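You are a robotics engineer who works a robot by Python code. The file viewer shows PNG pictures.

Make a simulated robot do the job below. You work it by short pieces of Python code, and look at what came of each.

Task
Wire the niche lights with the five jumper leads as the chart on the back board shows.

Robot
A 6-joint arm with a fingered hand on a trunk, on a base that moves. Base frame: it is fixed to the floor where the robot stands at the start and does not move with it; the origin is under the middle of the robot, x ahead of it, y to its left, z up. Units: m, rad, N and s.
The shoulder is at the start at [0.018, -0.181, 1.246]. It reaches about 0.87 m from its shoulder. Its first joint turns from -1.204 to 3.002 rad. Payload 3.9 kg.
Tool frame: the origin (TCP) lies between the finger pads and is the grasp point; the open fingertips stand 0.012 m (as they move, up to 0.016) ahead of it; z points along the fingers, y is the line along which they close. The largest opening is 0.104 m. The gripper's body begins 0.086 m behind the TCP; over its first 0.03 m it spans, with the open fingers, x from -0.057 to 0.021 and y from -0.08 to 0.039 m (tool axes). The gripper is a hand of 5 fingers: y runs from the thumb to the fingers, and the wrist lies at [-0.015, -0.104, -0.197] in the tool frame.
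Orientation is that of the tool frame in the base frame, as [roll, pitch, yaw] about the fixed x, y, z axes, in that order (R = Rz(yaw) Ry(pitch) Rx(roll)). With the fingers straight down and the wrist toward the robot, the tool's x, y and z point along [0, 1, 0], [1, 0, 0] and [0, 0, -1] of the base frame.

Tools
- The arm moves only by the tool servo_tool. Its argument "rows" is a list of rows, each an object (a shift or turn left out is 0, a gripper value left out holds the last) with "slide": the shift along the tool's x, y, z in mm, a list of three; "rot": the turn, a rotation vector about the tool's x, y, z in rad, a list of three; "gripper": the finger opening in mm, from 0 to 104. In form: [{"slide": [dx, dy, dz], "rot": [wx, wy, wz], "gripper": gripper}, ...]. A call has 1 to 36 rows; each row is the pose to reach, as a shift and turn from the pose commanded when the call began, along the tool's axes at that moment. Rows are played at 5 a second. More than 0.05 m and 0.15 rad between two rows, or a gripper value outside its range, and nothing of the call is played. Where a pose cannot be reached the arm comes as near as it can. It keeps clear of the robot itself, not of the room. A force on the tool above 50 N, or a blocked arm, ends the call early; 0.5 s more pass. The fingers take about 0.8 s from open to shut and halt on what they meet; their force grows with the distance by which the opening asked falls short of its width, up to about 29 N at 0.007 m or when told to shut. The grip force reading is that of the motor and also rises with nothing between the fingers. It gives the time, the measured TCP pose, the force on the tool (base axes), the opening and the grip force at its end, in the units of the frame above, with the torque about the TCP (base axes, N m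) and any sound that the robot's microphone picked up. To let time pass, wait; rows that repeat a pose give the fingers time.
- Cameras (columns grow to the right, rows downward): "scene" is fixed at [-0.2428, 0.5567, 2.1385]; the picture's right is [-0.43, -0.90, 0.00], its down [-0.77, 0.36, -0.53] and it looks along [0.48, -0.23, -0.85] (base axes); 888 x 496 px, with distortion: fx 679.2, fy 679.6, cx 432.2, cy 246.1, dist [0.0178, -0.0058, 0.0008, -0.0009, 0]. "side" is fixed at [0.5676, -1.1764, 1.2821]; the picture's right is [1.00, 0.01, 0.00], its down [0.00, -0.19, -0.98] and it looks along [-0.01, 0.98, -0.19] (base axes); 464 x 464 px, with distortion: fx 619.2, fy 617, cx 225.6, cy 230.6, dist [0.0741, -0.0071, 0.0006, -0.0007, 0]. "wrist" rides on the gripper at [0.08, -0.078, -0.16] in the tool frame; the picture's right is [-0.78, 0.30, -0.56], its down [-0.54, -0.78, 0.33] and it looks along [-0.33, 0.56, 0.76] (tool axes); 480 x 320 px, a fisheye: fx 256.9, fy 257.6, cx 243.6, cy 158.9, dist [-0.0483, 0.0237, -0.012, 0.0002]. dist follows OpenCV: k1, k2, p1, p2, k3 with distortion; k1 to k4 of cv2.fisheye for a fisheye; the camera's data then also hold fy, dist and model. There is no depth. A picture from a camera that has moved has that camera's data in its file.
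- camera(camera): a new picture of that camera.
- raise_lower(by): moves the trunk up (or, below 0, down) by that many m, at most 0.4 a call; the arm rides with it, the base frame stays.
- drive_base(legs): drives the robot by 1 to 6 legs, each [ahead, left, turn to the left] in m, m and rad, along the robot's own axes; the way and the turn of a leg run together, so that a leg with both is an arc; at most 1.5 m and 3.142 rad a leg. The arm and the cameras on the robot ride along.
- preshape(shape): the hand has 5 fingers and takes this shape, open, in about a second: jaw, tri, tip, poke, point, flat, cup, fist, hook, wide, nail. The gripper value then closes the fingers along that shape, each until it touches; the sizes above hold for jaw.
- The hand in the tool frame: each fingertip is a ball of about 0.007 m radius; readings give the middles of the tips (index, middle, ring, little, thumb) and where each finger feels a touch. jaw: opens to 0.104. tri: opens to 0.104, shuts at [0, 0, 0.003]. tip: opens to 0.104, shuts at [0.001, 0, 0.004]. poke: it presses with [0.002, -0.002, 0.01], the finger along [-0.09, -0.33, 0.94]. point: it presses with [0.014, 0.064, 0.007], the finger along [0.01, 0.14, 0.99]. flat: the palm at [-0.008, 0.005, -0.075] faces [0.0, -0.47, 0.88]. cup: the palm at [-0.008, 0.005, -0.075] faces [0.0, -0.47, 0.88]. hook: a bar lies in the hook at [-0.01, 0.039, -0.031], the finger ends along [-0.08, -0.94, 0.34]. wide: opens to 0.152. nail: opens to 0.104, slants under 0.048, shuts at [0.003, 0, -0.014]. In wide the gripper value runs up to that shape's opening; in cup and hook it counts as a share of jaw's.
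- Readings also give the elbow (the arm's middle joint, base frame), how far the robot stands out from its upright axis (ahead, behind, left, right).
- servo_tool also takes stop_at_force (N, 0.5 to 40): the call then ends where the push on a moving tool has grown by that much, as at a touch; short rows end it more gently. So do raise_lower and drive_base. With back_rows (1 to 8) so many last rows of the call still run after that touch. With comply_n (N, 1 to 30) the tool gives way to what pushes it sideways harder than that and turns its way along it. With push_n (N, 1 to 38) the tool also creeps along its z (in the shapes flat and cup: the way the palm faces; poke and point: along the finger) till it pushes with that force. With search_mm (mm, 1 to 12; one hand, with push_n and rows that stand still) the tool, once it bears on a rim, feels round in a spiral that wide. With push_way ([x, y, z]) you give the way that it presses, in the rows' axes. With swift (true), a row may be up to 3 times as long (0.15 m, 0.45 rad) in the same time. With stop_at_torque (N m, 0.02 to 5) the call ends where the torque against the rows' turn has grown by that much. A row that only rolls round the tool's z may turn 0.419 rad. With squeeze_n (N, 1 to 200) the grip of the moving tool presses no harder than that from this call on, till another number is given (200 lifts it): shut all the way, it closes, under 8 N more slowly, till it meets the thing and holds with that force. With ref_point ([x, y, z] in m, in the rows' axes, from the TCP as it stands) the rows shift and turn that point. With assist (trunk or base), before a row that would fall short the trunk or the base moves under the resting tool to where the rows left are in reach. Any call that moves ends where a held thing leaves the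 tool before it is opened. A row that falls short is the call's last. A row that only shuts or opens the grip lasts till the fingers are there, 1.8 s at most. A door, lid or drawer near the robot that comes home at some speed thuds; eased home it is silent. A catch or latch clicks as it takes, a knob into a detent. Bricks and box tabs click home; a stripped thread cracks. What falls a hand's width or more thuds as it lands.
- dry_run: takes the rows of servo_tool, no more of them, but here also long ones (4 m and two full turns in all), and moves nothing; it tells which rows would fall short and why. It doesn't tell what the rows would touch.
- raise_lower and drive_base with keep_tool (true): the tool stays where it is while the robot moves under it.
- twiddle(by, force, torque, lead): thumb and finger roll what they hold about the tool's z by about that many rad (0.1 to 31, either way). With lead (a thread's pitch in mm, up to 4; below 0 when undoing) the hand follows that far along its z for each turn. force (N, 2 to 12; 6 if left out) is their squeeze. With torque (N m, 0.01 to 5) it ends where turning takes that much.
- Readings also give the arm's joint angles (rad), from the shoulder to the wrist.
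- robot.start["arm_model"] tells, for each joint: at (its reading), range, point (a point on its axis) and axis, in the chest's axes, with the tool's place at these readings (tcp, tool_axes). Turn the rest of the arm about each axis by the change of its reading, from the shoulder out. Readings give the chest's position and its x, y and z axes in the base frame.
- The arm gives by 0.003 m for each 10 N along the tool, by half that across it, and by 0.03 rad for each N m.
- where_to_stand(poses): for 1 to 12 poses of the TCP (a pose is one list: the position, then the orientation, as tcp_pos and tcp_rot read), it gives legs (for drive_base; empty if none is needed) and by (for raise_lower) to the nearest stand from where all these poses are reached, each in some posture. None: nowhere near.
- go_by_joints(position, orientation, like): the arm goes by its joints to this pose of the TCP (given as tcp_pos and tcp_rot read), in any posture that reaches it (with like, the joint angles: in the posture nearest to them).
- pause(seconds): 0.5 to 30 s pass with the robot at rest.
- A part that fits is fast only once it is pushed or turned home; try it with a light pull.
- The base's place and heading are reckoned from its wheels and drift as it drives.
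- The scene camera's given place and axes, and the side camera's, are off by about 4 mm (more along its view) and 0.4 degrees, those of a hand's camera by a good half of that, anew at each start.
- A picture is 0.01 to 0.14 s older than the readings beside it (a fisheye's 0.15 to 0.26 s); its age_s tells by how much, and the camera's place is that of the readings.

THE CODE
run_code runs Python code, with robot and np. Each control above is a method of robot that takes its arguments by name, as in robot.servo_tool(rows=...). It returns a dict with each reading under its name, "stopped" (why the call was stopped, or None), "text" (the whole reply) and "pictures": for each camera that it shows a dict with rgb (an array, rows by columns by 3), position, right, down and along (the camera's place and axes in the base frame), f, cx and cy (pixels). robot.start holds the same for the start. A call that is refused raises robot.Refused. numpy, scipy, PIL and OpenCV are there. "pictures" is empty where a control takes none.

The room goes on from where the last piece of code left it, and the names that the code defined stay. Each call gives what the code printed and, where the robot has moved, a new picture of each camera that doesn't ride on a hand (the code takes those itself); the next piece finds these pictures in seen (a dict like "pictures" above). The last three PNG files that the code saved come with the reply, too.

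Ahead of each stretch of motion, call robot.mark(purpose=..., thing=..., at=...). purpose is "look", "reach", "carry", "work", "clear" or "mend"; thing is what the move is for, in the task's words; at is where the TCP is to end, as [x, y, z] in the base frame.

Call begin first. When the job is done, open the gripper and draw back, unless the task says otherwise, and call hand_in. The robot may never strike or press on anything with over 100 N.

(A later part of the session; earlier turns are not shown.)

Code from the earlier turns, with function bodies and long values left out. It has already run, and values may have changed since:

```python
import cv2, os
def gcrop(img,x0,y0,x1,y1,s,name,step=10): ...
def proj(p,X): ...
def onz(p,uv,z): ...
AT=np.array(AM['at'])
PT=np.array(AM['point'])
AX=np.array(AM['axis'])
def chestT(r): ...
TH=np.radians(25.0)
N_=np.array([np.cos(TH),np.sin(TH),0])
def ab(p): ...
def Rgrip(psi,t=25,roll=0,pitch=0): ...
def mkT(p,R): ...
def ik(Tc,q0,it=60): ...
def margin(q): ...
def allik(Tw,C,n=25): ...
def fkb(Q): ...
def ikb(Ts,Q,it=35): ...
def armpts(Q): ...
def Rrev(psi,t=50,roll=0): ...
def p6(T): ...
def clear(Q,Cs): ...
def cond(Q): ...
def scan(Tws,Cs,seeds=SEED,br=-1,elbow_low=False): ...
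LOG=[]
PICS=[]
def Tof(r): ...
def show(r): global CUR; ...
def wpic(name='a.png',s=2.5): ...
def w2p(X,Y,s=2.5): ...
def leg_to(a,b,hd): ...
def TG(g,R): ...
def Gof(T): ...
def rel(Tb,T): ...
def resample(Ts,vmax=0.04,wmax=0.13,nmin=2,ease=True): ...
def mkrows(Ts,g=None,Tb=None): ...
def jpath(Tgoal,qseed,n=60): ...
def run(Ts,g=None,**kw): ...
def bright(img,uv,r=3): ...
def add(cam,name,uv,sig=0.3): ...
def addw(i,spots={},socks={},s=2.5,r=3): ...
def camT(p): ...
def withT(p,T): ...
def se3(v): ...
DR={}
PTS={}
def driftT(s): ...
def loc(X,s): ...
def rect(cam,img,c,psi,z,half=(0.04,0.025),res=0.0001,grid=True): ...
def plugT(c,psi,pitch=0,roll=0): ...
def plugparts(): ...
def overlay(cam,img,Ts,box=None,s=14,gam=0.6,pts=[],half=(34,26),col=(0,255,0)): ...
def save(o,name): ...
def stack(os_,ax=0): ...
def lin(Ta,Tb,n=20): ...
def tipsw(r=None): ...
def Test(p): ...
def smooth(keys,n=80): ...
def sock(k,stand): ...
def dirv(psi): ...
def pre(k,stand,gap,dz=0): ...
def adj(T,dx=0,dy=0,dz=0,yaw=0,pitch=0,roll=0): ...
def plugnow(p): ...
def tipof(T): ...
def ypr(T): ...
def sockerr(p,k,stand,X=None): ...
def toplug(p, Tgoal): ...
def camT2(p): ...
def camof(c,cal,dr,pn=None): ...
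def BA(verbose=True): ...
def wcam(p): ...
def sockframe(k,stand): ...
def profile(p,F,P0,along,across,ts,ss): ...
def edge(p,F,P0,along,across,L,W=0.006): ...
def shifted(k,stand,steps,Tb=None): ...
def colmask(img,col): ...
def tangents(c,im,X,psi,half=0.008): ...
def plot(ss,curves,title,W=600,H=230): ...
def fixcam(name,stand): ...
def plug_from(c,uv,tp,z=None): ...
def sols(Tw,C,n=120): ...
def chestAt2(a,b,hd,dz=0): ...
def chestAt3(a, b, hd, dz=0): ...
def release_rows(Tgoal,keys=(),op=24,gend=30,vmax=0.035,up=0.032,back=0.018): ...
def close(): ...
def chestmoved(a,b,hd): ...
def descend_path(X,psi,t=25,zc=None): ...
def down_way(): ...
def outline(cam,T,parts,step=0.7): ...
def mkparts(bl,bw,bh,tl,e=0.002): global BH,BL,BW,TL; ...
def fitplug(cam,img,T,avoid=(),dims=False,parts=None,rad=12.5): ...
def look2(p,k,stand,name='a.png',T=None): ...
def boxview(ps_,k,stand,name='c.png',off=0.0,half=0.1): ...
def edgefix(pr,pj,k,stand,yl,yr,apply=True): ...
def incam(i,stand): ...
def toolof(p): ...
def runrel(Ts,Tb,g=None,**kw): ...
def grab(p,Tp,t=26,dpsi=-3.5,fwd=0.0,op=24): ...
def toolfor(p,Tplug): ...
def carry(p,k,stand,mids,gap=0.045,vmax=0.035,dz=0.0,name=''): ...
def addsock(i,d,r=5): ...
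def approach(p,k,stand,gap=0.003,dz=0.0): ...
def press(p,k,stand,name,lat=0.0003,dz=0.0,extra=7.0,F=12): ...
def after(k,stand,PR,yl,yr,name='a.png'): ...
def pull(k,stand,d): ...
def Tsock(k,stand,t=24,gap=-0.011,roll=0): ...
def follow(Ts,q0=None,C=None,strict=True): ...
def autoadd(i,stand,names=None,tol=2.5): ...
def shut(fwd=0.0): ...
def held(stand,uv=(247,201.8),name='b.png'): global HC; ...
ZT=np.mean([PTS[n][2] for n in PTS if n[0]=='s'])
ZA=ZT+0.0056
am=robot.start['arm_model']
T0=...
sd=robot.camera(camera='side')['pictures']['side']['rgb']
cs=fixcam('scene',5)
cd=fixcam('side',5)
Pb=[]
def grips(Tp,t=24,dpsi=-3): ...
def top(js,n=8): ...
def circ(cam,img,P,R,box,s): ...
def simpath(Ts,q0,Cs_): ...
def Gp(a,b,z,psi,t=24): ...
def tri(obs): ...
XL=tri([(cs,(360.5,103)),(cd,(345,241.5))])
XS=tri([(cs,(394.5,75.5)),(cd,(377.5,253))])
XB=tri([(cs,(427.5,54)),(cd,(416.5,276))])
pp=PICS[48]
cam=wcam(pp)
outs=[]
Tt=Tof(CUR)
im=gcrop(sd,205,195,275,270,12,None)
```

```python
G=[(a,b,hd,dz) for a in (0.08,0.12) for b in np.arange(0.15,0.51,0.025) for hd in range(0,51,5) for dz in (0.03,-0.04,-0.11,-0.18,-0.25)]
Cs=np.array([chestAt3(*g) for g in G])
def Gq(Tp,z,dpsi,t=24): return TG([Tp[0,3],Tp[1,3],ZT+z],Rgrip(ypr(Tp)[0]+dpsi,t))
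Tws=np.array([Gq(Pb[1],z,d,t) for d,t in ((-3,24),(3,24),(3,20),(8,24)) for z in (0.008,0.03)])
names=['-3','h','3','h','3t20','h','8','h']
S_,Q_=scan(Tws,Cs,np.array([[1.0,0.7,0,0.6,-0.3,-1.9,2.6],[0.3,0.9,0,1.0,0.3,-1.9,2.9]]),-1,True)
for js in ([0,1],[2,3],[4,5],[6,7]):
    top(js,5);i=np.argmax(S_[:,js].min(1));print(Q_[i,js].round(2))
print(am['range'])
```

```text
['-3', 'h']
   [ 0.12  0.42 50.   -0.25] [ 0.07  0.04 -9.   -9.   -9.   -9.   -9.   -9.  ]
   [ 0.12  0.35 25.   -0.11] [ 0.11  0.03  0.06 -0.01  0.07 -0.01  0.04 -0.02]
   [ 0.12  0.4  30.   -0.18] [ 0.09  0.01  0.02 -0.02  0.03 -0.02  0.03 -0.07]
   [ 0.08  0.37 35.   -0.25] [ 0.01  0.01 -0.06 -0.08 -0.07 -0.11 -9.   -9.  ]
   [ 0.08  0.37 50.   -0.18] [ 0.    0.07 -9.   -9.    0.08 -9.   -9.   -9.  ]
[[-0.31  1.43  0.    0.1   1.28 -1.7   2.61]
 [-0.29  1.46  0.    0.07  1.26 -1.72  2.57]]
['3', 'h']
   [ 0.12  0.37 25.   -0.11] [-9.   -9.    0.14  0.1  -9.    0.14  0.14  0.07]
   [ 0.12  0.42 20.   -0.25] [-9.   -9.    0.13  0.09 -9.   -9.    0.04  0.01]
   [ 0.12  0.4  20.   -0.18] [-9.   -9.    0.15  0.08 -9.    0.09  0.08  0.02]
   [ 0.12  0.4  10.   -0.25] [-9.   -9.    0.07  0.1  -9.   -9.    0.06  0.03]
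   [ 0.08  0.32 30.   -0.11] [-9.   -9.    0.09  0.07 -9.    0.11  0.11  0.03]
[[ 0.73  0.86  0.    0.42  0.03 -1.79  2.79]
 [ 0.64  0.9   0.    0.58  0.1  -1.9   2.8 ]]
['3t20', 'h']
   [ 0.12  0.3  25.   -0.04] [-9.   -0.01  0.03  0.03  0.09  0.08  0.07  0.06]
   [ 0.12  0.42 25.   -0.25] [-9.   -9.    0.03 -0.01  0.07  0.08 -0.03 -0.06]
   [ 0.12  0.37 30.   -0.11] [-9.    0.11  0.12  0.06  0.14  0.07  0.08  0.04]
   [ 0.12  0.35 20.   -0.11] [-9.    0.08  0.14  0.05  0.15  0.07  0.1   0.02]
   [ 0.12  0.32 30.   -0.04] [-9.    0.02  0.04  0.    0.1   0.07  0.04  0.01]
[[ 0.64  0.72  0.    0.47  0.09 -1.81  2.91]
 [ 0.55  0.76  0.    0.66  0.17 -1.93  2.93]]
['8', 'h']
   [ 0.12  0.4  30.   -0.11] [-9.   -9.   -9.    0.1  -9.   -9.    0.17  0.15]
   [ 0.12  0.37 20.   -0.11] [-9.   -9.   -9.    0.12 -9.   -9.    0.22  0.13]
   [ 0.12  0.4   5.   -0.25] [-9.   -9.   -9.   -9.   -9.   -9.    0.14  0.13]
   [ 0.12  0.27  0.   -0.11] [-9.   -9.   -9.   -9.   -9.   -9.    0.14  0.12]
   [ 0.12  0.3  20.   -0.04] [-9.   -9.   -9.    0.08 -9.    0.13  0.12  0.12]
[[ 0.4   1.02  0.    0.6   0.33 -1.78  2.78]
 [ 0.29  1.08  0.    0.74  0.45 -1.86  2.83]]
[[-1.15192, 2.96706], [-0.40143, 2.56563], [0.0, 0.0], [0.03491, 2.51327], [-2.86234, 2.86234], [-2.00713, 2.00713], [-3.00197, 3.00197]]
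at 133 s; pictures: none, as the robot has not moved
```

```python
G=[(a,b,hd,dz) for a in (0.08,0.12) for b in np.arange(0.0,0.41,0.025) for hd in range(0,51,5) for dz in (0.03,-0.04,-0.11)]
Cs=np.array([chestAt3(*g) for g in G])
Tws=np.array([Gq(Pb[0],z,d) for d in (22,32) for z in (0.008,0.035)]+[Gq(Pb[1],z,d) for d in (15,28) for z in (0.008,0.035)]+[Tsock('B',5),Tsock('B',5,gap=0.045),Tsock('BAR',5),Tsock('BAR',5,gap=0.045)])
names=['b1+22','h','b1+32','h','b2+15','h','b2+28','h','B','Bh','BAR','BARh']
S_,Q_=scan(Tws,Cs,np.array([[0.8,0.7,0,0.7,-0.2,-1.7,2.6],[0.0,0.9,0,1.2,0.4,-1.5,2.7],[0.4,0.5,0,1.1,-0.3,-1.3,2.0]]),-1,True)
for js in ([0,1,8,9],[2,3,8,9],[4,5,10,11],[6,7,10,11],[2,3,6,7,8,9,10,11]):
    top(js,5);i=np.argmax(S_[:,js].min(1));print(Q_[i,js].round(2))
```

```text
['b1+22', 'h', 'B', 'Bh']
   [ 0.12  0.35 30.   -0.11] [ 0.1   0.14  0.18  0.1  -0.05 -5.   -9.   -9.    0.29  0.16 -9.   -9.  ]
   [ 0.12  0.32 25.   -0.11] [ 0.19  0.1   0.13  0.06 -0.02 -0.08  0.08  0.05  0.33  0.2  -9.   -9.  ]
   [ 0.12  0.35 35.   -0.11] [ 0.17  0.09  0.1   0.02 -9.   -9.   -9.   -9.    0.26  0.18 -9.   -9.  ]
   [ 0.12  0.28 30.   -0.04] [ 0.1   0.09  0.16  0.11 -0.06 -0.1   0.   -0.06  0.43  0.3  -9.    0.23]
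   [ 0.12  0.3  20.   -0.11] [ 0.2   0.08  0.12  0.05 -0.06 -0.13 -0.   -0.07  0.36  0.23 -9.    0.2 ]
[[ 0.76  0.87  0.    0.35 -0.01 -1.72  2.74]
 [ 0.63  0.92  0.    0.58  0.1  -1.87  2.74]
 [ 0.4   0.62  0.    1.4  -0.17 -1.72  2.05]
 [ 0.18  0.71  0.    1.69 -0.06 -1.84  2.17]]
['b1+32', 'h', 'B', 'Bh']
   [ 0.12  0.3  25.   -0.04] [-9.   -9.    0.23  0.23  0.11  0.05  0.18  0.11  0.4   0.34 -9.   -9.  ]
   [ 0.12  0.35 20.   -0.11] [-9.   -9.    0.26  0.21  0.08  0.01  0.12  0.05  0.41  0.27 -9.   -9.  ]
   [ 0.12  0.32 30.   -0.04] [-9.   -9.    0.2   0.25  0.05  0.    0.07  0.    0.46  0.33 -9.   -9.  ]
   [ 0.12  0.38 25.   -0.11] [-9.   -9.    0.19  0.24  0.13  0.06  0.2   0.16  0.37  0.23 -9.   -9.  ]
   [ 0.12  0.38 30.   -0.11] [-9.   -9.    0.25  0.19  0.04 -0.04 -5.   -9.    0.32  0.2  -9.   -9.  ]
[[ 0.67  0.66  0.    0.45 -0.13 -1.64  2.75]
 [ 0.59  0.69  0.    0.65 -0.06 -1.77  2.73]
 [ 0.54  0.32  0.    1.08 -0.47 -1.51  2.06]
 [ 0.34  0.32  0.    1.39 -0.45 -1.64  2.06]]
['b2+15', 'h', 'BAR', 'BARh']
   [ 0.12  0.08  5.   -0.04] [-9.   -9.   -9.   -0.    0.02 -0.04 -0.14 -0.14 -9.   -9.    0.26  0.46]
   [ 0.12  0.05  5.   -0.04] [-9.   -9.   -9.   -0.06 -0.02 -0.06 -0.17 -0.17 -9.   -9.    0.4   0.37]
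   [ 0.08  0.05 15.   -0.04] [-9.   -9.   -9.   -9.   -0.06 -0.06  0.06 -0.02 -9.   -9.    0.1   0.64]
   [ 0.12  0.02  5.   -0.04] [-9.   -9.   -9.   -9.   -0.06 -0.06 -0.18 -0.18 -9.   -9.    0.48  0.28]
   [ 0.12  0.12 10.   -0.04] [-9.   -9.    0.06  0.12  0.01 -0.07  0.05 -0.01 -9.   -0.07  0.16  0.69]
[[ 0.77 -0.03  0.    0.66 -0.54 -1.97  2.98]
 [ 0.75 -0.03  0.    0.77 -0.56 -2.05  2.93]
 [ 0.96  0.28  0.    0.34 -0.58 -0.95  1.92]
 [ 0.62  0.32  0.    0.95 -0.41 -1.22  1.79]]
['b2+28', 'h', 'BAR', 'BARh']
   [ 0.12  0.08 20.    0.03] [-9.   -9.   -9.   -0.05 -0.11 -0.08  0.08  0.05 -9.   -0.05  0.27  0.69]
   [ 0.12  0.05 20.    0.03] [-9.   -9.   -9.   -0.08 -5.   -0.1   0.02  0.03 -9.    0.13  0.41  0.63]
   [ 0.12  0.1  25.    0.03] [-9.   -5.   -0.05 -0.01 -0.11 -0.1   0.06  0.01 -9.   -0.26  0.31  0.77]
   [ 0.12  0.08 25.    0.03] [-9.   -5.   -0.08 -0.04 -0.14 -0.12  0.05 -0.01 -9.   -0.19  0.45  0.82]
   [ 0.12  0.12 10.   -0.04] [-9.   -9.    0.06  0.12  0.01 -0.07  0.05 -0.01 -9.   -0.07  0.16  0.69]
[[ 0.44  0.19  0.    0.9  -0.39 -1.87  2.92]
 [ 0.42  0.2   0.    1.02 -0.39 -1.96  2.88]
 [ 0.68  0.52  0.    0.38 -0.39 -0.88  2.05]
 [ 0.29  0.58  0.    0.97 -0.2  -1.14  2.05]]
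['b1+32', 'h', 'b2+28', 'h', 'B', 'Bh', 'BAR', 'BARh']
   [ 0.12  0.2  30.   -0.04] [-0.03 -0.06  0.04 -0.05 -5.   -5.   -0.03 -0.09  0.23  0.12  0.25  0.39]
   [ 0.08  0.12 25.   -0.04] [-9.   -9.    0.06  0.08 -0.05 -0.14 -0.01 -0.09  0.32 -0.01  0.02  0.65]
   [ 0.12  0.2  25.   -0.04] [ 0.02  0.    0.09 -0.   -0.07 -0.15 -0.02 -0.09  0.13 -0.08  0.    0.53]
   [ 0.12  0.15  5.   -0.11] [ 0.    0.01  0.06 -0.01 -0.11 -0.17 -0.04 -0.1   0.1   0.03  0.32  0.72]
   [ 0.12  0.1  15.   -0.04] [-0.13 -0.06  0.07  0.02 -0.08 -0.16 -0.02 -0.09  0.2  -0.1   0.54  0.73]
[[ 0.39  0.64  0.    0.96  0.06 -1.97  2.94]
 [ 0.36  0.68  0.    1.06  0.1  -2.06  2.94]
 [ 0.03  0.75  0.    1.4   0.27 -2.03  3.03]
 [-0.    0.82  0.    1.49  0.36 -2.1   3.07]
 [ 0.56  0.22  0.    1.08 -0.56 -1.6   2.15]
 [ 0.39  0.19  0.    1.36 -0.58 -1.72  2.13]
 [ 0.42  0.93  0.    0.53  0.15 -0.89  1.84]
 [-0.3   1.17  0.    1.1   0.49 -0.98  2.27]]
at 133 s; pictures: none, as the robot has not moved
```

```python
so=np.array([r_['stands out'] for r_ in LOG if 'stands out' in r_]);print(so.min(0),robot.start['stands out'])
seen_=None
for r_ in LOG:
    x=r_['robot x, y, heading']
    if seen_ is None or np.abs(np.array(x)-seen_).max()>0.02: print(r_['time_s'],ab([x[0],x[1],0])[:2].round(3),round(np.degrees(x[2]-TH),1));seen_=np.array(x)
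for b,hd in ((0.29,21),(0.30,22),(0.30,24),(0.31,22),(0.28,24),(0.29,24)):
    x=CUR['robot x, y, heading'];C=chestmoved(0.12,b,hd);out=[]
    for T_ in (Gq(Pb[0],0.008,28),Gq(Pb[0],0.04,32),Gq(Pb[1],0.008,5),Gq(Pb[1],0.03,10),Tsock('B',5)):
        q,e=ik(np.linalg.inv(C)@T_,[0.6,0.7,0,0.7,-0.1,-1.7,2.6]);out.append((round(e,3),round(margin(q),2),round(float(cond(q[None])[0]),3)))
    print(b,hd,np.array(out).tolist())
save(cv2.resize(sd[180:464,0:230],None,fx=3,fy=3,interpolation=cv2.INTER_CUBIC),'a.png')
```

```text
[0.323 0.284 0.284 0.494] [0.525, 0.284, 0.284, 0.578]
2.4 [ 0.    -0.002] -25.2
5.5 [0.001 0.297] 24.6
8.5 [0.123 0.69 ] 28.5
43.4 [0.125 0.866] 10.9
75.2 [0.122 0.695] 24.0
114.0 [0.124 0.677] 11.2
0.29 21 [[0.111, 0.13, 0.002], [0.0, 0.25, 0.037], [0.0, 0.07, 0.027], [0.0, 0.08, 0.048], [0.0, 0.55, 0.092]]
0.3 22 [[0.012, 0.25, 0.028], [0.0, 0.27, 0.035], [0.0, 0.08, 0.024], [0.0, 0.09, 0.045], [0.0, 0.54, 0.093]]
0.3 24 [[0.061, 0.22, 0.008], [0.0, 0.23, 0.038], [0.0, 0.06, 0.028], [0.0, 0.07, 0.045], [0.0, 0.52, 0.096]]
0.31 22 [[0.026, 0.0, 0.009], [0.0, 0.31, 0.03], [0.0, 0.1, 0.015], [0.0, 0.13, 0.042], [0.0, 0.55, 0.093]]
0.28 24 [[0.0, 0.18, 0.014], [0.0, 0.17, 0.045], [0.0, 0.02, 0.038], [0.0, 0.02, 0.051], [0.0, 0.51, 0.096]]
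0.29 24 [[0.002, 0.03, 0.006], [0.0, 0.2, 0.042], [0.0, 0.04, 0.033], [0.0, 0.05, 0.048], [0.0, 0.51, 0.096]]
at 133 s; pictures: a.png
```

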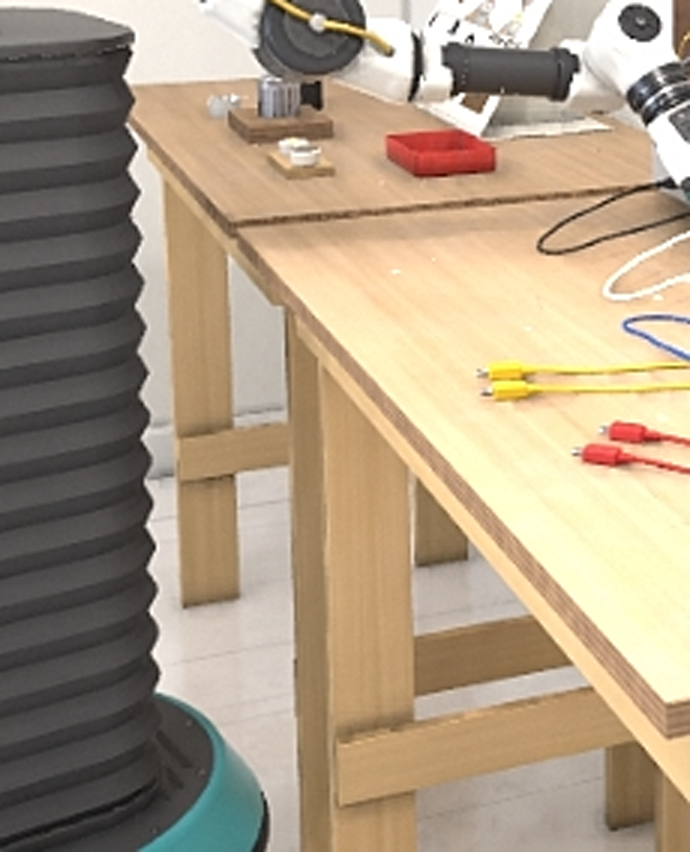

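```python
def qinfo(T_,C,seed=[0.6,0.7,0,0.9,-0.1,-1.7,2.6]):
    q,e=ik(np.linalg.inv(C)@T_,seed);return '%s m%.2f j4 %.2f'%('ok' if e<1e-3 else 'NO',margin(q),q[3])
for b in (0.24,0.26,0.28):
  for hd in (10,16,22):
    C=chestmoved(0.122,b,hd)
    print(b,hd,' | '.join(qinfo(T_,C) for T_ in (Gq(Pb[0],0.005,20),Gq(Pb[0],0.005,28),Gq(Pb[0],0.04,32),Gq(Pb[1],0.005,3),Gq(Pb[1],0.03,8),Tsock('B',5))))
```

```text
0.24 10 NO m0.11 j4 0.43 | NO m0.19 j4 0.43 | ok m0.24 j4 0.35 | NO m0.00 j4 0.27 | ok m0.10 j4 0.60 | ok m0.33 j4 0.67
0.24 16 NO m0.04 j4 0.10 | NO m0.00 j4 0.03 | ok m0.18 j4 0.63 | ok m0.00 j4 0.53 | ok m0.01 j4 0.79 | ok m0.43 j4 0.84
0.24 22 NO m0.07 j4 0.48 | ok m0.15 j4 0.51 | ok m0.09 j4 0.81 | NO m0.00 j4 0.75 | NO m0.00 j4 0.96 | ok m0.51 j4 0.98
0.26 10 NO m0.14 j4 0.43 | NO m0.22 j4 0.43 | ok m0.11 j4 0.14 | NO m0.00 j4 0.03 | ok m0.13 j4 0.51 | ok m0.36 j4 0.70
0.26 16 NO m0.07 j4 0.10 | NO m0.07 j4 0.10 | ok m0.23 j4 0.56 | ok m0.02 j4 0.40 | ok m0.06 j4 0.73 | ok m0.46 j4 0.86
0.26 22 NO m0.00 j4 0.03 | ok m0.16 j4 0.40 | ok m0.14 j4 0.76 | NO m0.00 j4 0.67 | NO m0.00 j4 0.91 | ok m0.52 j4 1.00
0.28 10 NO m0.17 j4 0.43 | NO m0.26 j4 0.43 | NO m0.11 j4 0.15 | NO m0.08 j4 0.43 | ok m0.14 j4 0.39 | ok m0.39 j4 0.72
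0.28 16 NO m0.07 j4 0.10 | NO m0.07 j4 0.11 | ok m0.29 j4 0.46 | NO m0.00 j4 0.03 | ok m0.11 j4 0.65 | ok m0.50 j4 0.88
0.28 22 NO m0.07 j4 0.10 | NO m0.08 j4 0.11 | ok m0.19 j4 0.69 | ok m0.02 j4 0.56 | ok m0.03 j4 0.84 | ok m0.53 j4 1.02
at 133 s; pictures: none, as the robot has not moved
```

```python
G=[(0.125,b,hd,dz) for b in np.arange(0.2,0.45,0.01) for hd in range(0,41,4) for dz in (-0.04,-0.08,-0.12,-0.16,-0.20,-0.25)]
Cs=np.array([chestAt3(*g) for g in G])
Tws=np.array([Gq(Pb[0],0.005,28),Gq(Pb[0],0.035,34),Gq(Pb[1],0.005,3),Gq(Pb[1],0.03,8),Tsock('B',5),Tsock('B',5,gap=0.045)])
names=['b1','h','b2','h','B','Bh']
S_,Q_=scan(Tws,Cs,np.array([[0.8,0.7,0,0.7,-0.2,-1.7,2.6],[0.2,1.1,0,0.8,0.5,-1.7,2.7]]),-1,True)
S_=np.minimum(S_,(Q_[...,3]-0.2)*0.7)
for js in ([0,1,4,5],[2,3],[0,1,2,3,4,5]):
    top(js,7);i=np.argmax(S_[:,js].min(1));print(Q_[i,js].round(2))
print(chestmoved(0.125,0.3,20)[:3,3],chestAt3(0.125,0.3,20,-0.04)[:3,3])
```

```text
['b1', 'h', 'B', 'Bh']
   [ 0.12  0.38 32.   -0.12] [ 0.21  0.18  0.02 -0.12  0.28  0.21]
   [ 0.12  0.35 32.   -0.08] [ 0.23  0.18 -0.02 -0.12  0.34  0.22]
   [ 0.12  0.32 32.   -0.04] [ 0.17  0.17 -0.04 -0.1   0.42  0.3 ]
   [ 0.12  0.3  28.   -0.04] [ 0.18  0.17 -0.03 -0.03  0.45  0.32]
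   [ 0.12  0.36 32.   -0.08] [ 0.17  0.21  0.03 -0.07  0.35  0.24]
   [ 0.12  0.38 28.   -0.12] [0.17 0.16 0.11 0.04 0.3  0.18]
   [ 0.12  0.37 32.   -0.12] [ 0.2   0.16 -0.04 -5.    0.26  0.18]
[[ 0.43  1.    0.    0.63  0.27 -1.76  2.71]
 [ 0.09  1.17  0.    0.98  0.6  -1.82  2.8 ]
 [ 0.26  0.81  0.    1.49  0.04 -1.73  2.15]
 [-0.05  1.01  0.    1.8   0.27 -1.8   2.43]]
['b2', 'h']
   [ 0.12  0.37 28.   -0.08] [-9.    0.26  0.09  0.11  0.4   0.27]
   [ 0.12  0.36 28.   -0.08] [-0.01  0.22  0.12  0.08  0.39  0.26]
   [ 0.12  0.34 20.   -0.08] [-9.    0.24  0.13  0.07  0.43  0.33]
   [ 0.12  0.39 28.   -0.12] [0.   0.2  0.16 0.07 0.32 0.2 ]
   [ 0.12  0.32 24.   -0.04] [-9.    0.28  0.07  0.1   0.43  0.37]
   [ 0.12  0.36 24.   -0.08] [-9.    0.26  0.06  0.1   0.43  0.3 ]
   [ 0.12  0.42 28.   -0.16] [-9.    0.21  0.06  0.08  0.27  0.22]
[[ 0.63  0.88  0.    0.37  0.12 -1.72  2.84]
 [ 0.31  0.98  0.    0.81  0.38 -1.89  2.89]]
['b1', 'h', 'b2', 'h', 'B', 'Bh']
   [ 0.12  0.41 28.   -0.16] [0.1  0.17 0.13 0.05 0.25 0.17]
   [ 0.12  0.35 28.   -0.08] [0.15 0.18 0.08 0.04 0.38 0.25]
   [ 0.12  0.38 28.   -0.12] [0.17 0.16 0.11 0.04 0.3  0.18]
   [ 0.12  0.34 24.   -0.08] [0.07 0.19 0.11 0.03 0.42 0.28]
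   [ 0.12  0.4  28.   -0.16] [0.19 0.13 0.07 0.02 0.24 0.14]
   [ 0.12  0.37 28.   -0.12] [0.24 0.13 0.07 0.01 0.29 0.17]
   [ 0.12  0.29 24.   -0.04] [0.08 0.18 0.01 0.02 0.33 0.28]
[[ 0.81  0.96  0.    0.36 -0.06 -1.66  2.54]
 [ 0.45  1.08  0.    0.8   0.26 -1.84  2.55]
 [ 0.57  1.04  0.    0.57  0.24 -1.88  2.75]
 [ 0.25  1.18  0.    0.89  0.56 -1.96  2.84]
 [ 0.4   0.8   0.    1.48  0.01 -1.76  2.01]
 [ 0.07  1.02  0.    1.8   0.28 -1.83  2.3 ]]
[-0.028   0.3083  1.2781] [-0.0291  0.3054  1.2765]
at 133 s; pictures: none, as the robot has not moved
```

```python
ST=(0.124,0.29,28)
Cnew=chestmoved(*ST);Cnow=chestT(CUR)
H=Gq(Pb[0],0.062,40);H[:3,3]-=0.012*N_
print(qinfo(H,Cnew),qinfo(Gq(Pb[0],0.005,28),Cnew))
Hn=Cnow@np.linalg.inv(Cnew)@H;print(ab(Hn[:3,3]),np.degrees(np.arctan2(Hn[1,0],Hn[0,0]))-25)
mid=Gp(0.70,0.19,0.925,0)
path,rows=release_rows(Hn,[mid],op=24,gend=34,up=0.036,back=0.02)
Qs=follow(path,strict=False);print(len(rows))
d=robot.dry_run(rows=rows);print(d['text'][:600])
x0=CUR['robot x, y, heading'];a0,b0=ab([x0[0],x0[1],0])[:2];h0=np.degrees(x0[2]-TH)
for f in np.linspace(0,1,6):
    C=chestmoved(a0+(ST[0]-a0)*f,b0+(ST[1]-b0)*f,h0+(ST[2]-h0)*f);T_=C@np.linalg.inv(Cnow)@Hn;print(ab(T_[:3,3]),clear(Qs[-1:],C[None]))
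print(leg_to(*ST))
```

```text
ok m0.06 j4 1.19 ok m0.18 j4 0.52
[0.5059 0.0451 0.8864] -73.4744757887058
follow: n 16 err 0.0 margin 0.06 cond 0.051 self 0.07 room 0.078 maxstep 0.15 q_end [ 0.17  0.88  0.    1.19  0.27 -1.94  2.81]
16
every row is in reach
fingertips at the last pose, as now bent (base frame): [[0.426, 0.25, 0.9], [0.415, 0.279, 0.938], [0.405, 0.293, 0.936], [0.397, 0.304, 0.937], [0.442, 0.264, 0.903]]
[0.5059 0.0451 0.8864] (array([0.1374]), array([0.1345]))
[ 0.542  -0.009   0.8864] (array([0.1374]), array([0.1345]))
[ 0.5767 -0.061   0.8864] (array([0.1374]), array([0.1345]))
[ 0.6099 -0.111   0.8864] (array([0.1374]), array([0.1345]))
[ 0.6415 -0.1591  0.8864] (array([0.1374]), array([0.1318]))
[ 0.6713 -0.2054  0.8864] (array([0.1374]), array([0.1098]))
[-0.1303654768684722, -0.36550447826461235, 0.2910245035569946]
at 133 s; pictures: scene, side
```

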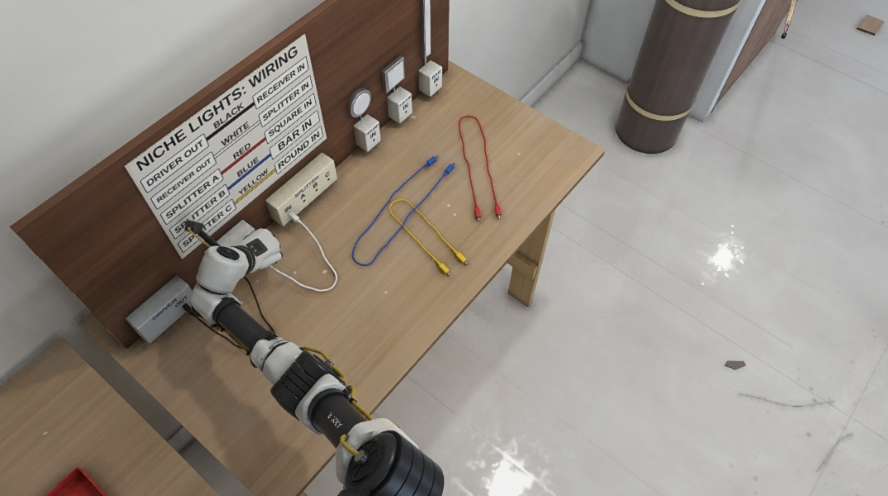

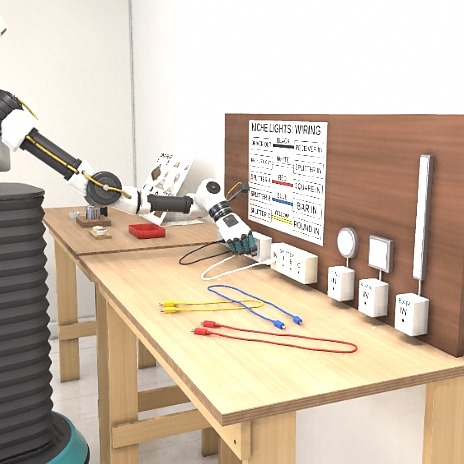

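```python
robot.mark(purpose="clear",thing="white lead's plug in RECEIVER OUT",at=[float(x) for x in Hn[:3,3]])
r=robot.servo_tool(rows=rows,squeeze_n=14);show(r)
assert r['stopped'] is None
robot.mark(purpose="reach",thing="blue lead's first plug",at=[float(x) for x in Gq(Pb[0],0.009,28)[:3,3]])
r=robot.drive_base(legs=[leg_to(*ST)]);show(r)
p=wpic('a.png');i=len(PICS)-1
autoadd(i,6,tol=9)
```

```text
t 137.2 stop None | abz [0.4999 0.0479 0.8867] F abz [-0.7 -0.1 -0.5] open 0.0324 gf 0.0 
   q [0.129, 0.895, 0.0, 1.251, 0.305, -1.976, 2.852] base [-0.174, 0.6656, 0.632]
    ["joints allow a turn about the tool's z of: [0.175, -1.396]"]
t 140.9 stop None | abz [ 0.6687 -0.215   0.8876] F abz [-0.1  0.   0.2] open 0.0324 gf 0.1 
   q [0.129, 0.895, 0.0, 1.253, 0.304, -1.977, 2.85] base [-0.0082, 0.3056, 0.925]
pic 53
53 [('s13', [-2.2, -4.2], 'ok')]
at 141 s; pictures: scene, side, a.png
```

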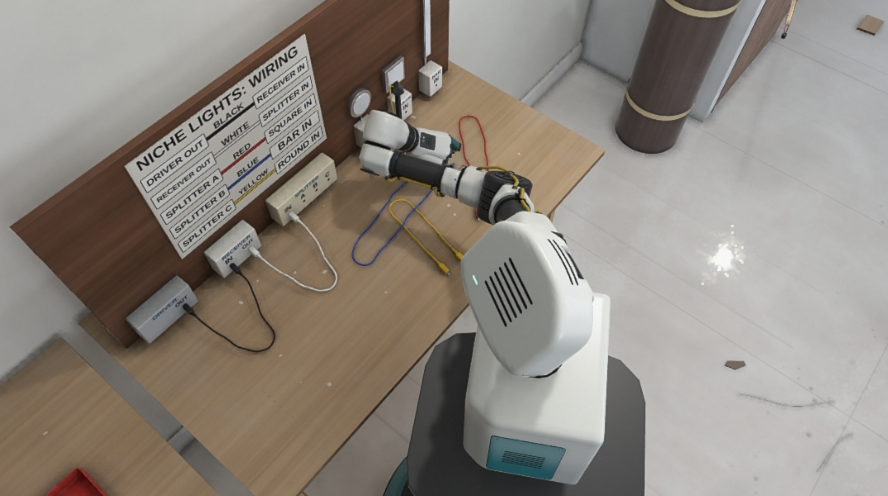

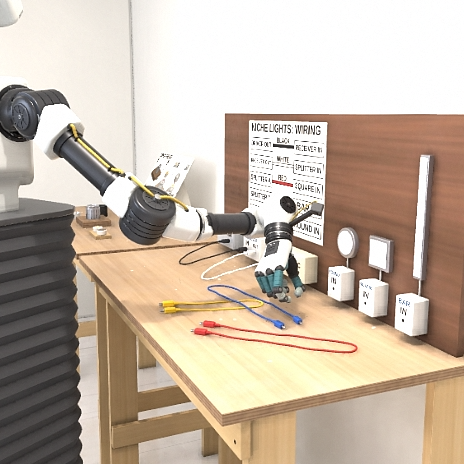

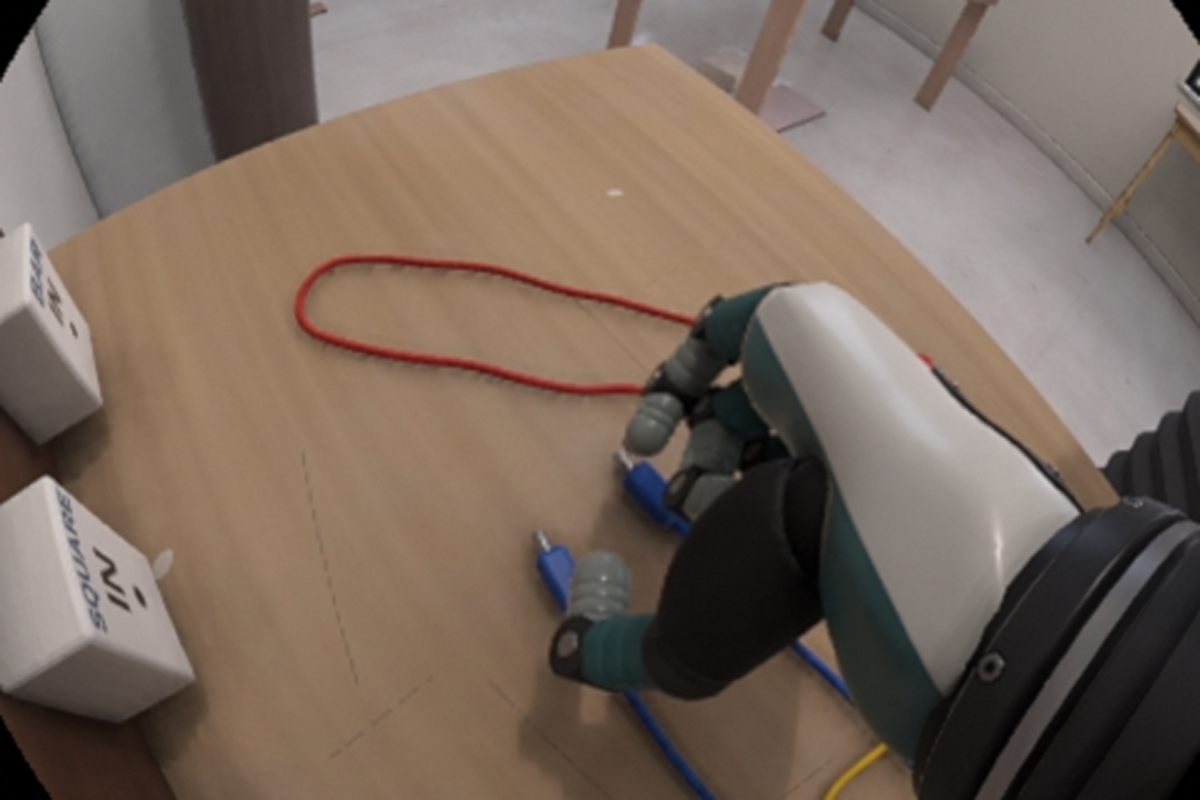

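```python
cam=wcam(p)
print({n:(proj(cam,loc(PTS[n],5))*2.5).round(0).tolist() for n in PTS if 0<proj(cam,loc(PTS[n],5))[0]<480 and 0<proj(cam,loc(PTS[n],5))[1]<320})
sd=seen['side']['rgb'];gcrop(sd,245,255,315,335,12,'b.png')
```

```text
{'BAR': [71.0, 350.0], 'SQUARE': [147.0, 627.0], 's12': [168.0, 587.0], 's13': [619.0, 202.0], 's8': [885.0, 578.0], 's9': [931.0, 560.0]}
at 141 s; pictures: b.png
```

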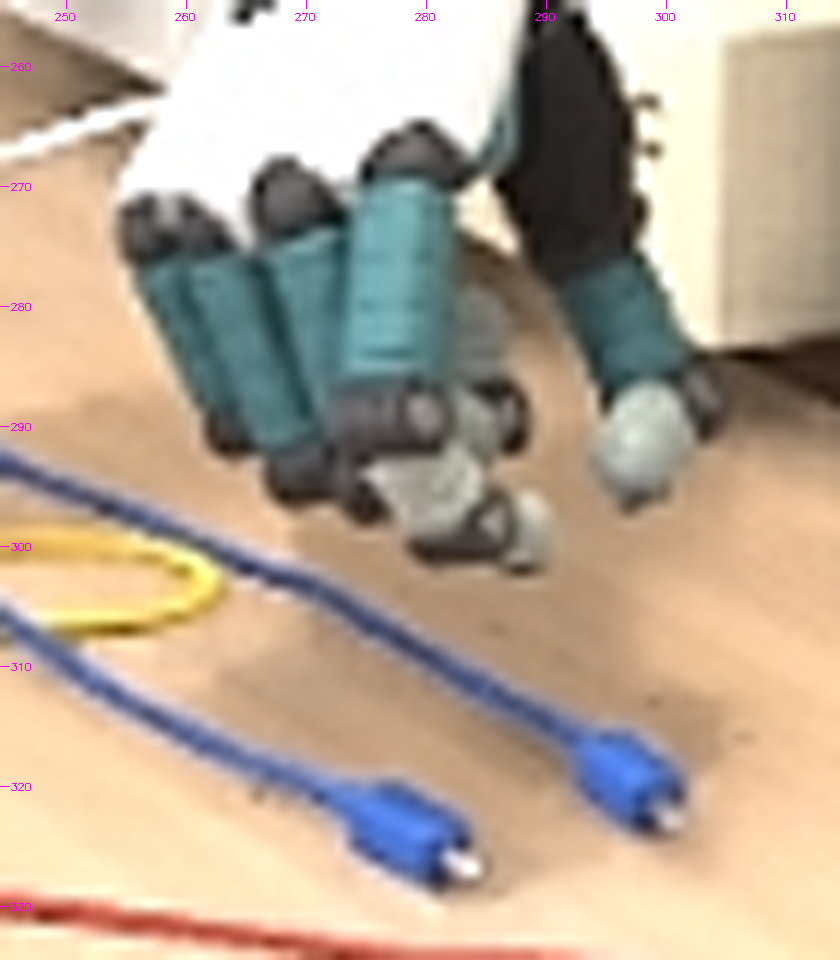

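```python
addsock(53,{'BAR':(74,331),'SQUARE':(139,598)},3)
u=bright(p['rgb'],w2p(163,565),5);u=bright(p['rgb'],u,5);print(u*2.5)
def reBA():
    global ZT,ZA
    BA(False);ZT=np.mean([PTS[n][2] for n in PTS if n[0]=='s']);ZA=ZT+0.0056
reBA();print(DR[5],DR[6])
cam=wcam(p)
print({n:(proj(cam,loc(PTS[n],6))*2.5).round(0).tolist() for n in ('BAR','SQUARE','s12','s13')})
def toS(T,s0,s1): return np.linalg.inv(driftT(s1))@driftT(s0)@T
tp=proj(cam,tipsw()[[0,4]])
Pb6=[]
for T_ in Pb:
    T_=toS(T_,5,6);Tq=fitplug(cam,p['rgb'],T_,[tp[1],tp[1]+[0,12],(276,198),(284,204)],rad=13);Pb6.append(Tq);print(ab(T_[:3,3]),ab(Tq[:3,3]),ypr(T_),ypr(Tq))
save(overlay(cam,p['rgb'],Pb6,(200,165,300,265),9,gam=.8),'a.png')
```

```text
BAR [ 29.03 131.54] SQUARE [ 55.42 238.21] 
[158.0869 563.0447]
table z 0.8385 socket z 0.8833
[ 0.009  -0.0149  0.0076] [ 0.0069 -0.0115  0.0153]
{'BAR': [73.0, 329.0], 'SQUARE': [139.0, 595.0], 's12': [162.0, 561.0], 's13': [614.0, 192.0]}
fit [ 0.34 -2.69  5.42] -0.2322
[ 0.6814 -0.2116  0.844 ] [ 0.6787 -0.2116  0.844 ] [-72.2  -0.    0. ] [-61.4  -0.    0. ]
fit [ 1.79  0.02 -0.78] -0.2077
[ 0.6316 -0.219   0.844 ] [ 0.6318 -0.2208  0.844 ] [-60.6  -0.    0. ] [-62.1  -0.    0. ]
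at 141 s; pictures: a.png
```

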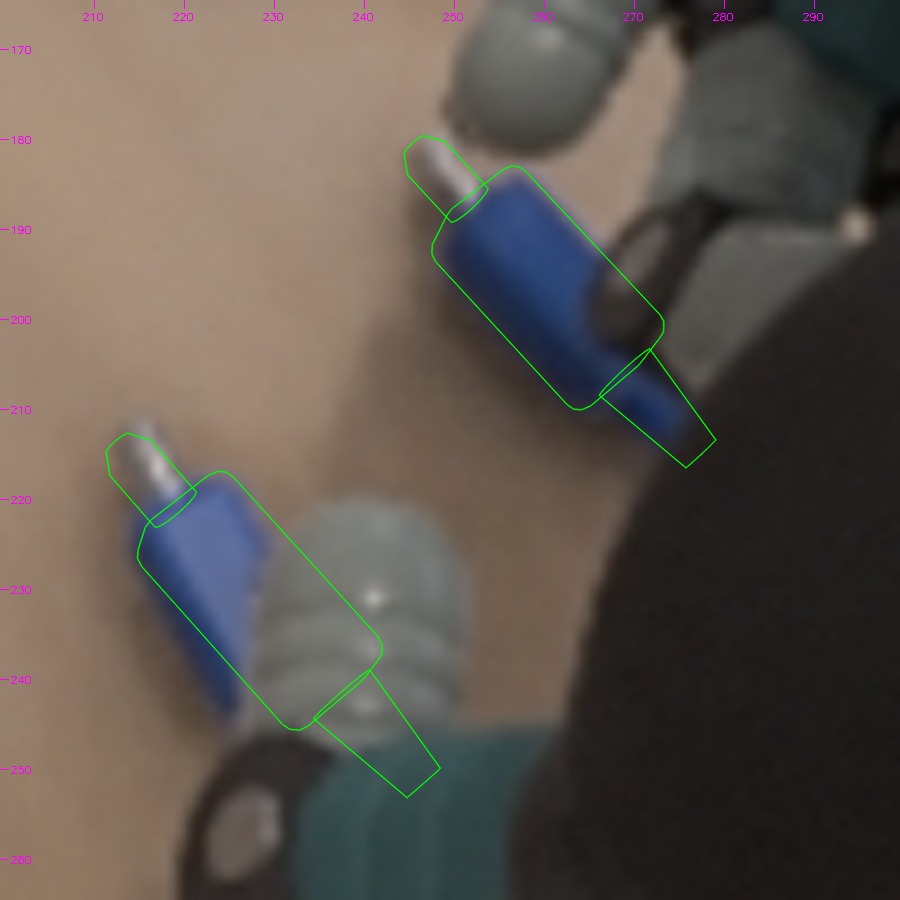

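```python
T_=adj(toS(Pb[0],5,6),0.5,0,0,-3)
Tq=fitplug(cam,p['rgb'],T_,[(240,230),(238,240),(236,250),(234,258)],rad=14);Pb6[0]=Tq;print(ab(Tq[:3,3]),ypr(Tq))
save(overlay(cam,p['rgb'],Pb6,(200,165,300,265),9,gam=.8),'a.png')
C=chestT(CUR);x0=CUR['robot x, y, heading'];print(ab([x0[0],x0[1],0]),np.degrees(x0[2]-TH))
for d_ in (15,20,25,28,32):
    print(d_,[qinfo(Gq(Pb6[0],z,d_),C) for z in (0.004,0.009,0.025)])
print('b2',[qinfo(Gq(Pb6[1],z,d_,t),C) for z,d_,t in ((0.005,3,24),(0.005,3,20),(0.005,28,24))])
```

```text
fit [-0.12 -0.37  2.71] -0.2291
[ 0.681  -0.2119  0.844 ] [-69.8  -0.    0. ]
[0.1217 0.2804 0.    ] 27.99859604960115
15 ['NO m0.09 j4 0.43', 'NO m0.09 j4 0.43', 'NO m0.00 j4 0.03']
20 ['ok m0.11 j4 0.22', 'ok m0.12 j4 0.32', 'ok m0.12 j4 0.52']
25 ['ok m0.15 j4 0.56', 'ok m0.15 j4 0.60', 'ok m0.15 j4 0.70']
28 ['ok m0.17 j4 0.66', 'ok m0.17 j4 0.69', 'ok m0.16 j4 0.79']
32 ['ok m0.20 j4 0.77', 'ok m0.20 j4 0.80', 'ok m0.16 j4 0.88']
b2 ['NO m0.00 j4 0.74', 'NO m0.00 j4 0.72', 'ok m0.05 j4 1.22']
at 141 s; pictures: a.png
```

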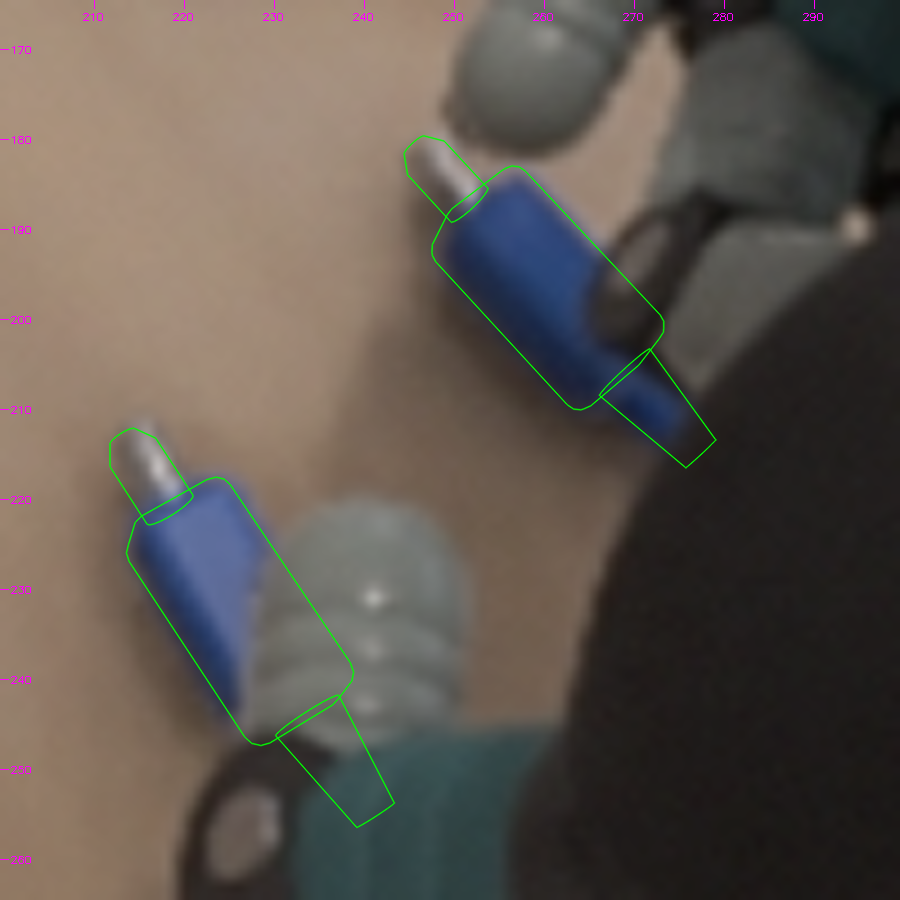

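```python
Tp=adj(Pb6[0],0,-0.4,0,-1)
r=grab(p,Tp,t=24,dpsi=25,fwd=0.0,op=24)
p=wpic(None);i=len(PICS)-1;autoadd(i,6,tol=3.5);cam=wcam(p)
save(overlay(cam,p['rgb'],[Tp,Pb6[1]],(200,135,310,245),8,gam=.8,pts=tipsw()[[0,4]]),'a.png');print(proj(cam,Tp[:3,3]))
```

```text
follow: n 10 err 0.0 margin 0.06 cond 0.026 self 0.12 room 0.069 maxstep 0.18 q_end [ 0.59  0.7   0.    0.52 -0.   -1.73  2.86]
t 144.3 stop stopped in row 10: the force on the tool changed by as much as was asked; the commanded pose now lies on the row's line, as far along as the tool got | abz [ 0.6826 -0.2167  0.834 ] F abz [-0.4 -0.1  0.9] open 0.0236 gf 0.0 
   q [0.539, 0.71, 0.0, 0.616, 0.024, -1.791, 2.866] base [-0.0083, 0.3057, 0.925]
    ['touch: [[-0.0029, 0.0187, -0.0081], -, -, -, [-0.0012, -0.0217, -0.0076]]', "joints allow a turn about the tool's z of: [0.175, -2.443]", "stopped in row 10: the force on the tool changed by as much as was asked; the commanded pose now lies on the row's line, as far along as the tool got"]
tips over table [0.0091 0.0102]
pic 54
54 [('s13', [-0.5, -0.9], 'ok')]
[250.3848 202.2632]
at 144 s; pictures: scene, side, a.png
```

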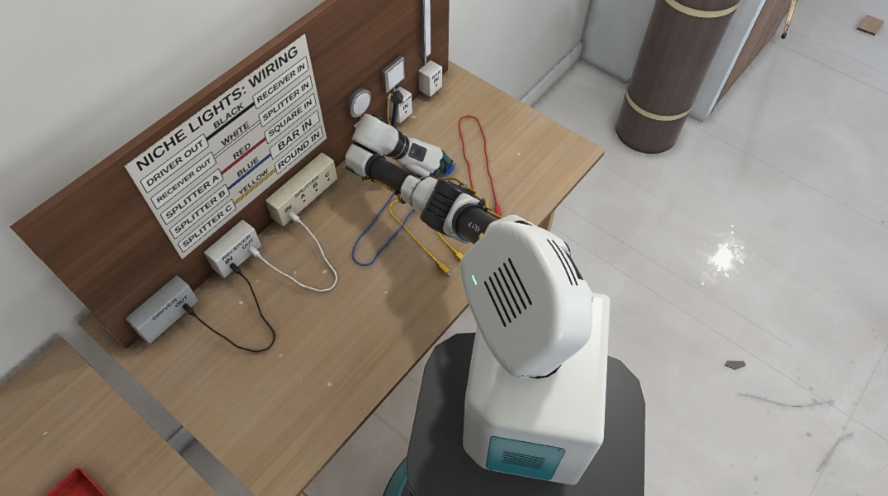

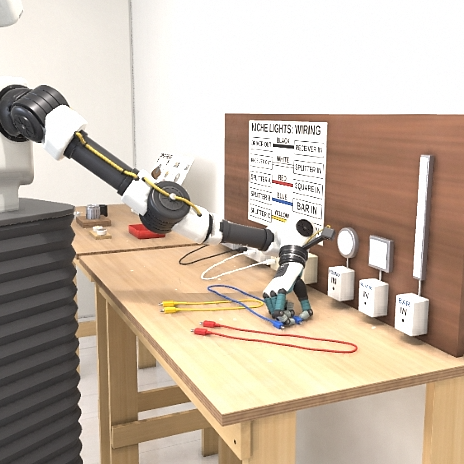

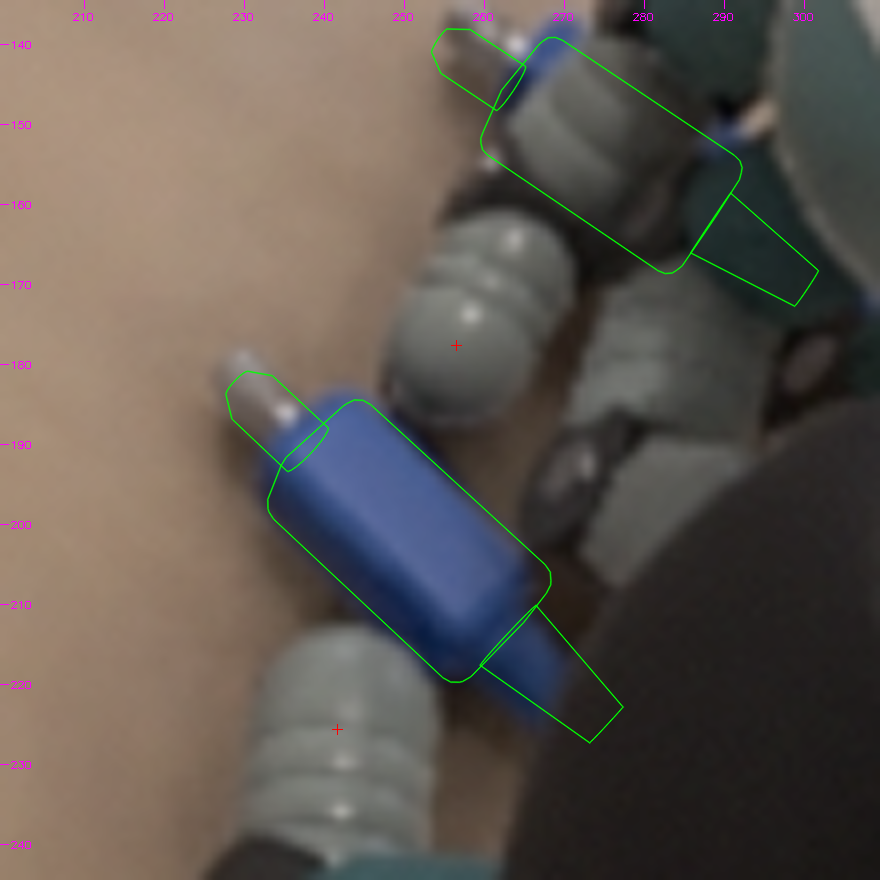

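```python
r=shut(0.0)
p=wpic(None);i=len(PICS)-1;autoadd(i,6,tol=3.5);cam=wcam(p)
save(overlay(cam,p['rgb'],[Tp,Pb6[1]],(200,135,310,245),8,gam=.8,pts=tipsw()[[0,4]]),'a.png')
```

```text
t 146.2 stop None | abz [ 0.6808 -0.2179  0.8337] F abz [-0.5  1.8  3.4] open 0.0095 gf 6.4 
   q [0.545, 0.71, 0.0, 0.604, 0.019, -1.784, 2.866] base [-0.0083, 0.3057, 0.925]
    ['mean force: [-0.18, -0.11, 2.63]', 'touch: [[0.0032, 0.0073, -0.0107], -, -, -, [0.0007, -0.0084, -0.0146]]', "joints allow a turn about the tool's z of: [0.175, -2.443]"]
[0.0039, 0.01, -0.0142] [0.0035, -0.013, -0.0159] tips over table [0.0098 0.0111]
pic 55
55 [('s13', [-0.8, -0.5], 'ok')]
at 146 s; pictures: scene, side, a.png
```

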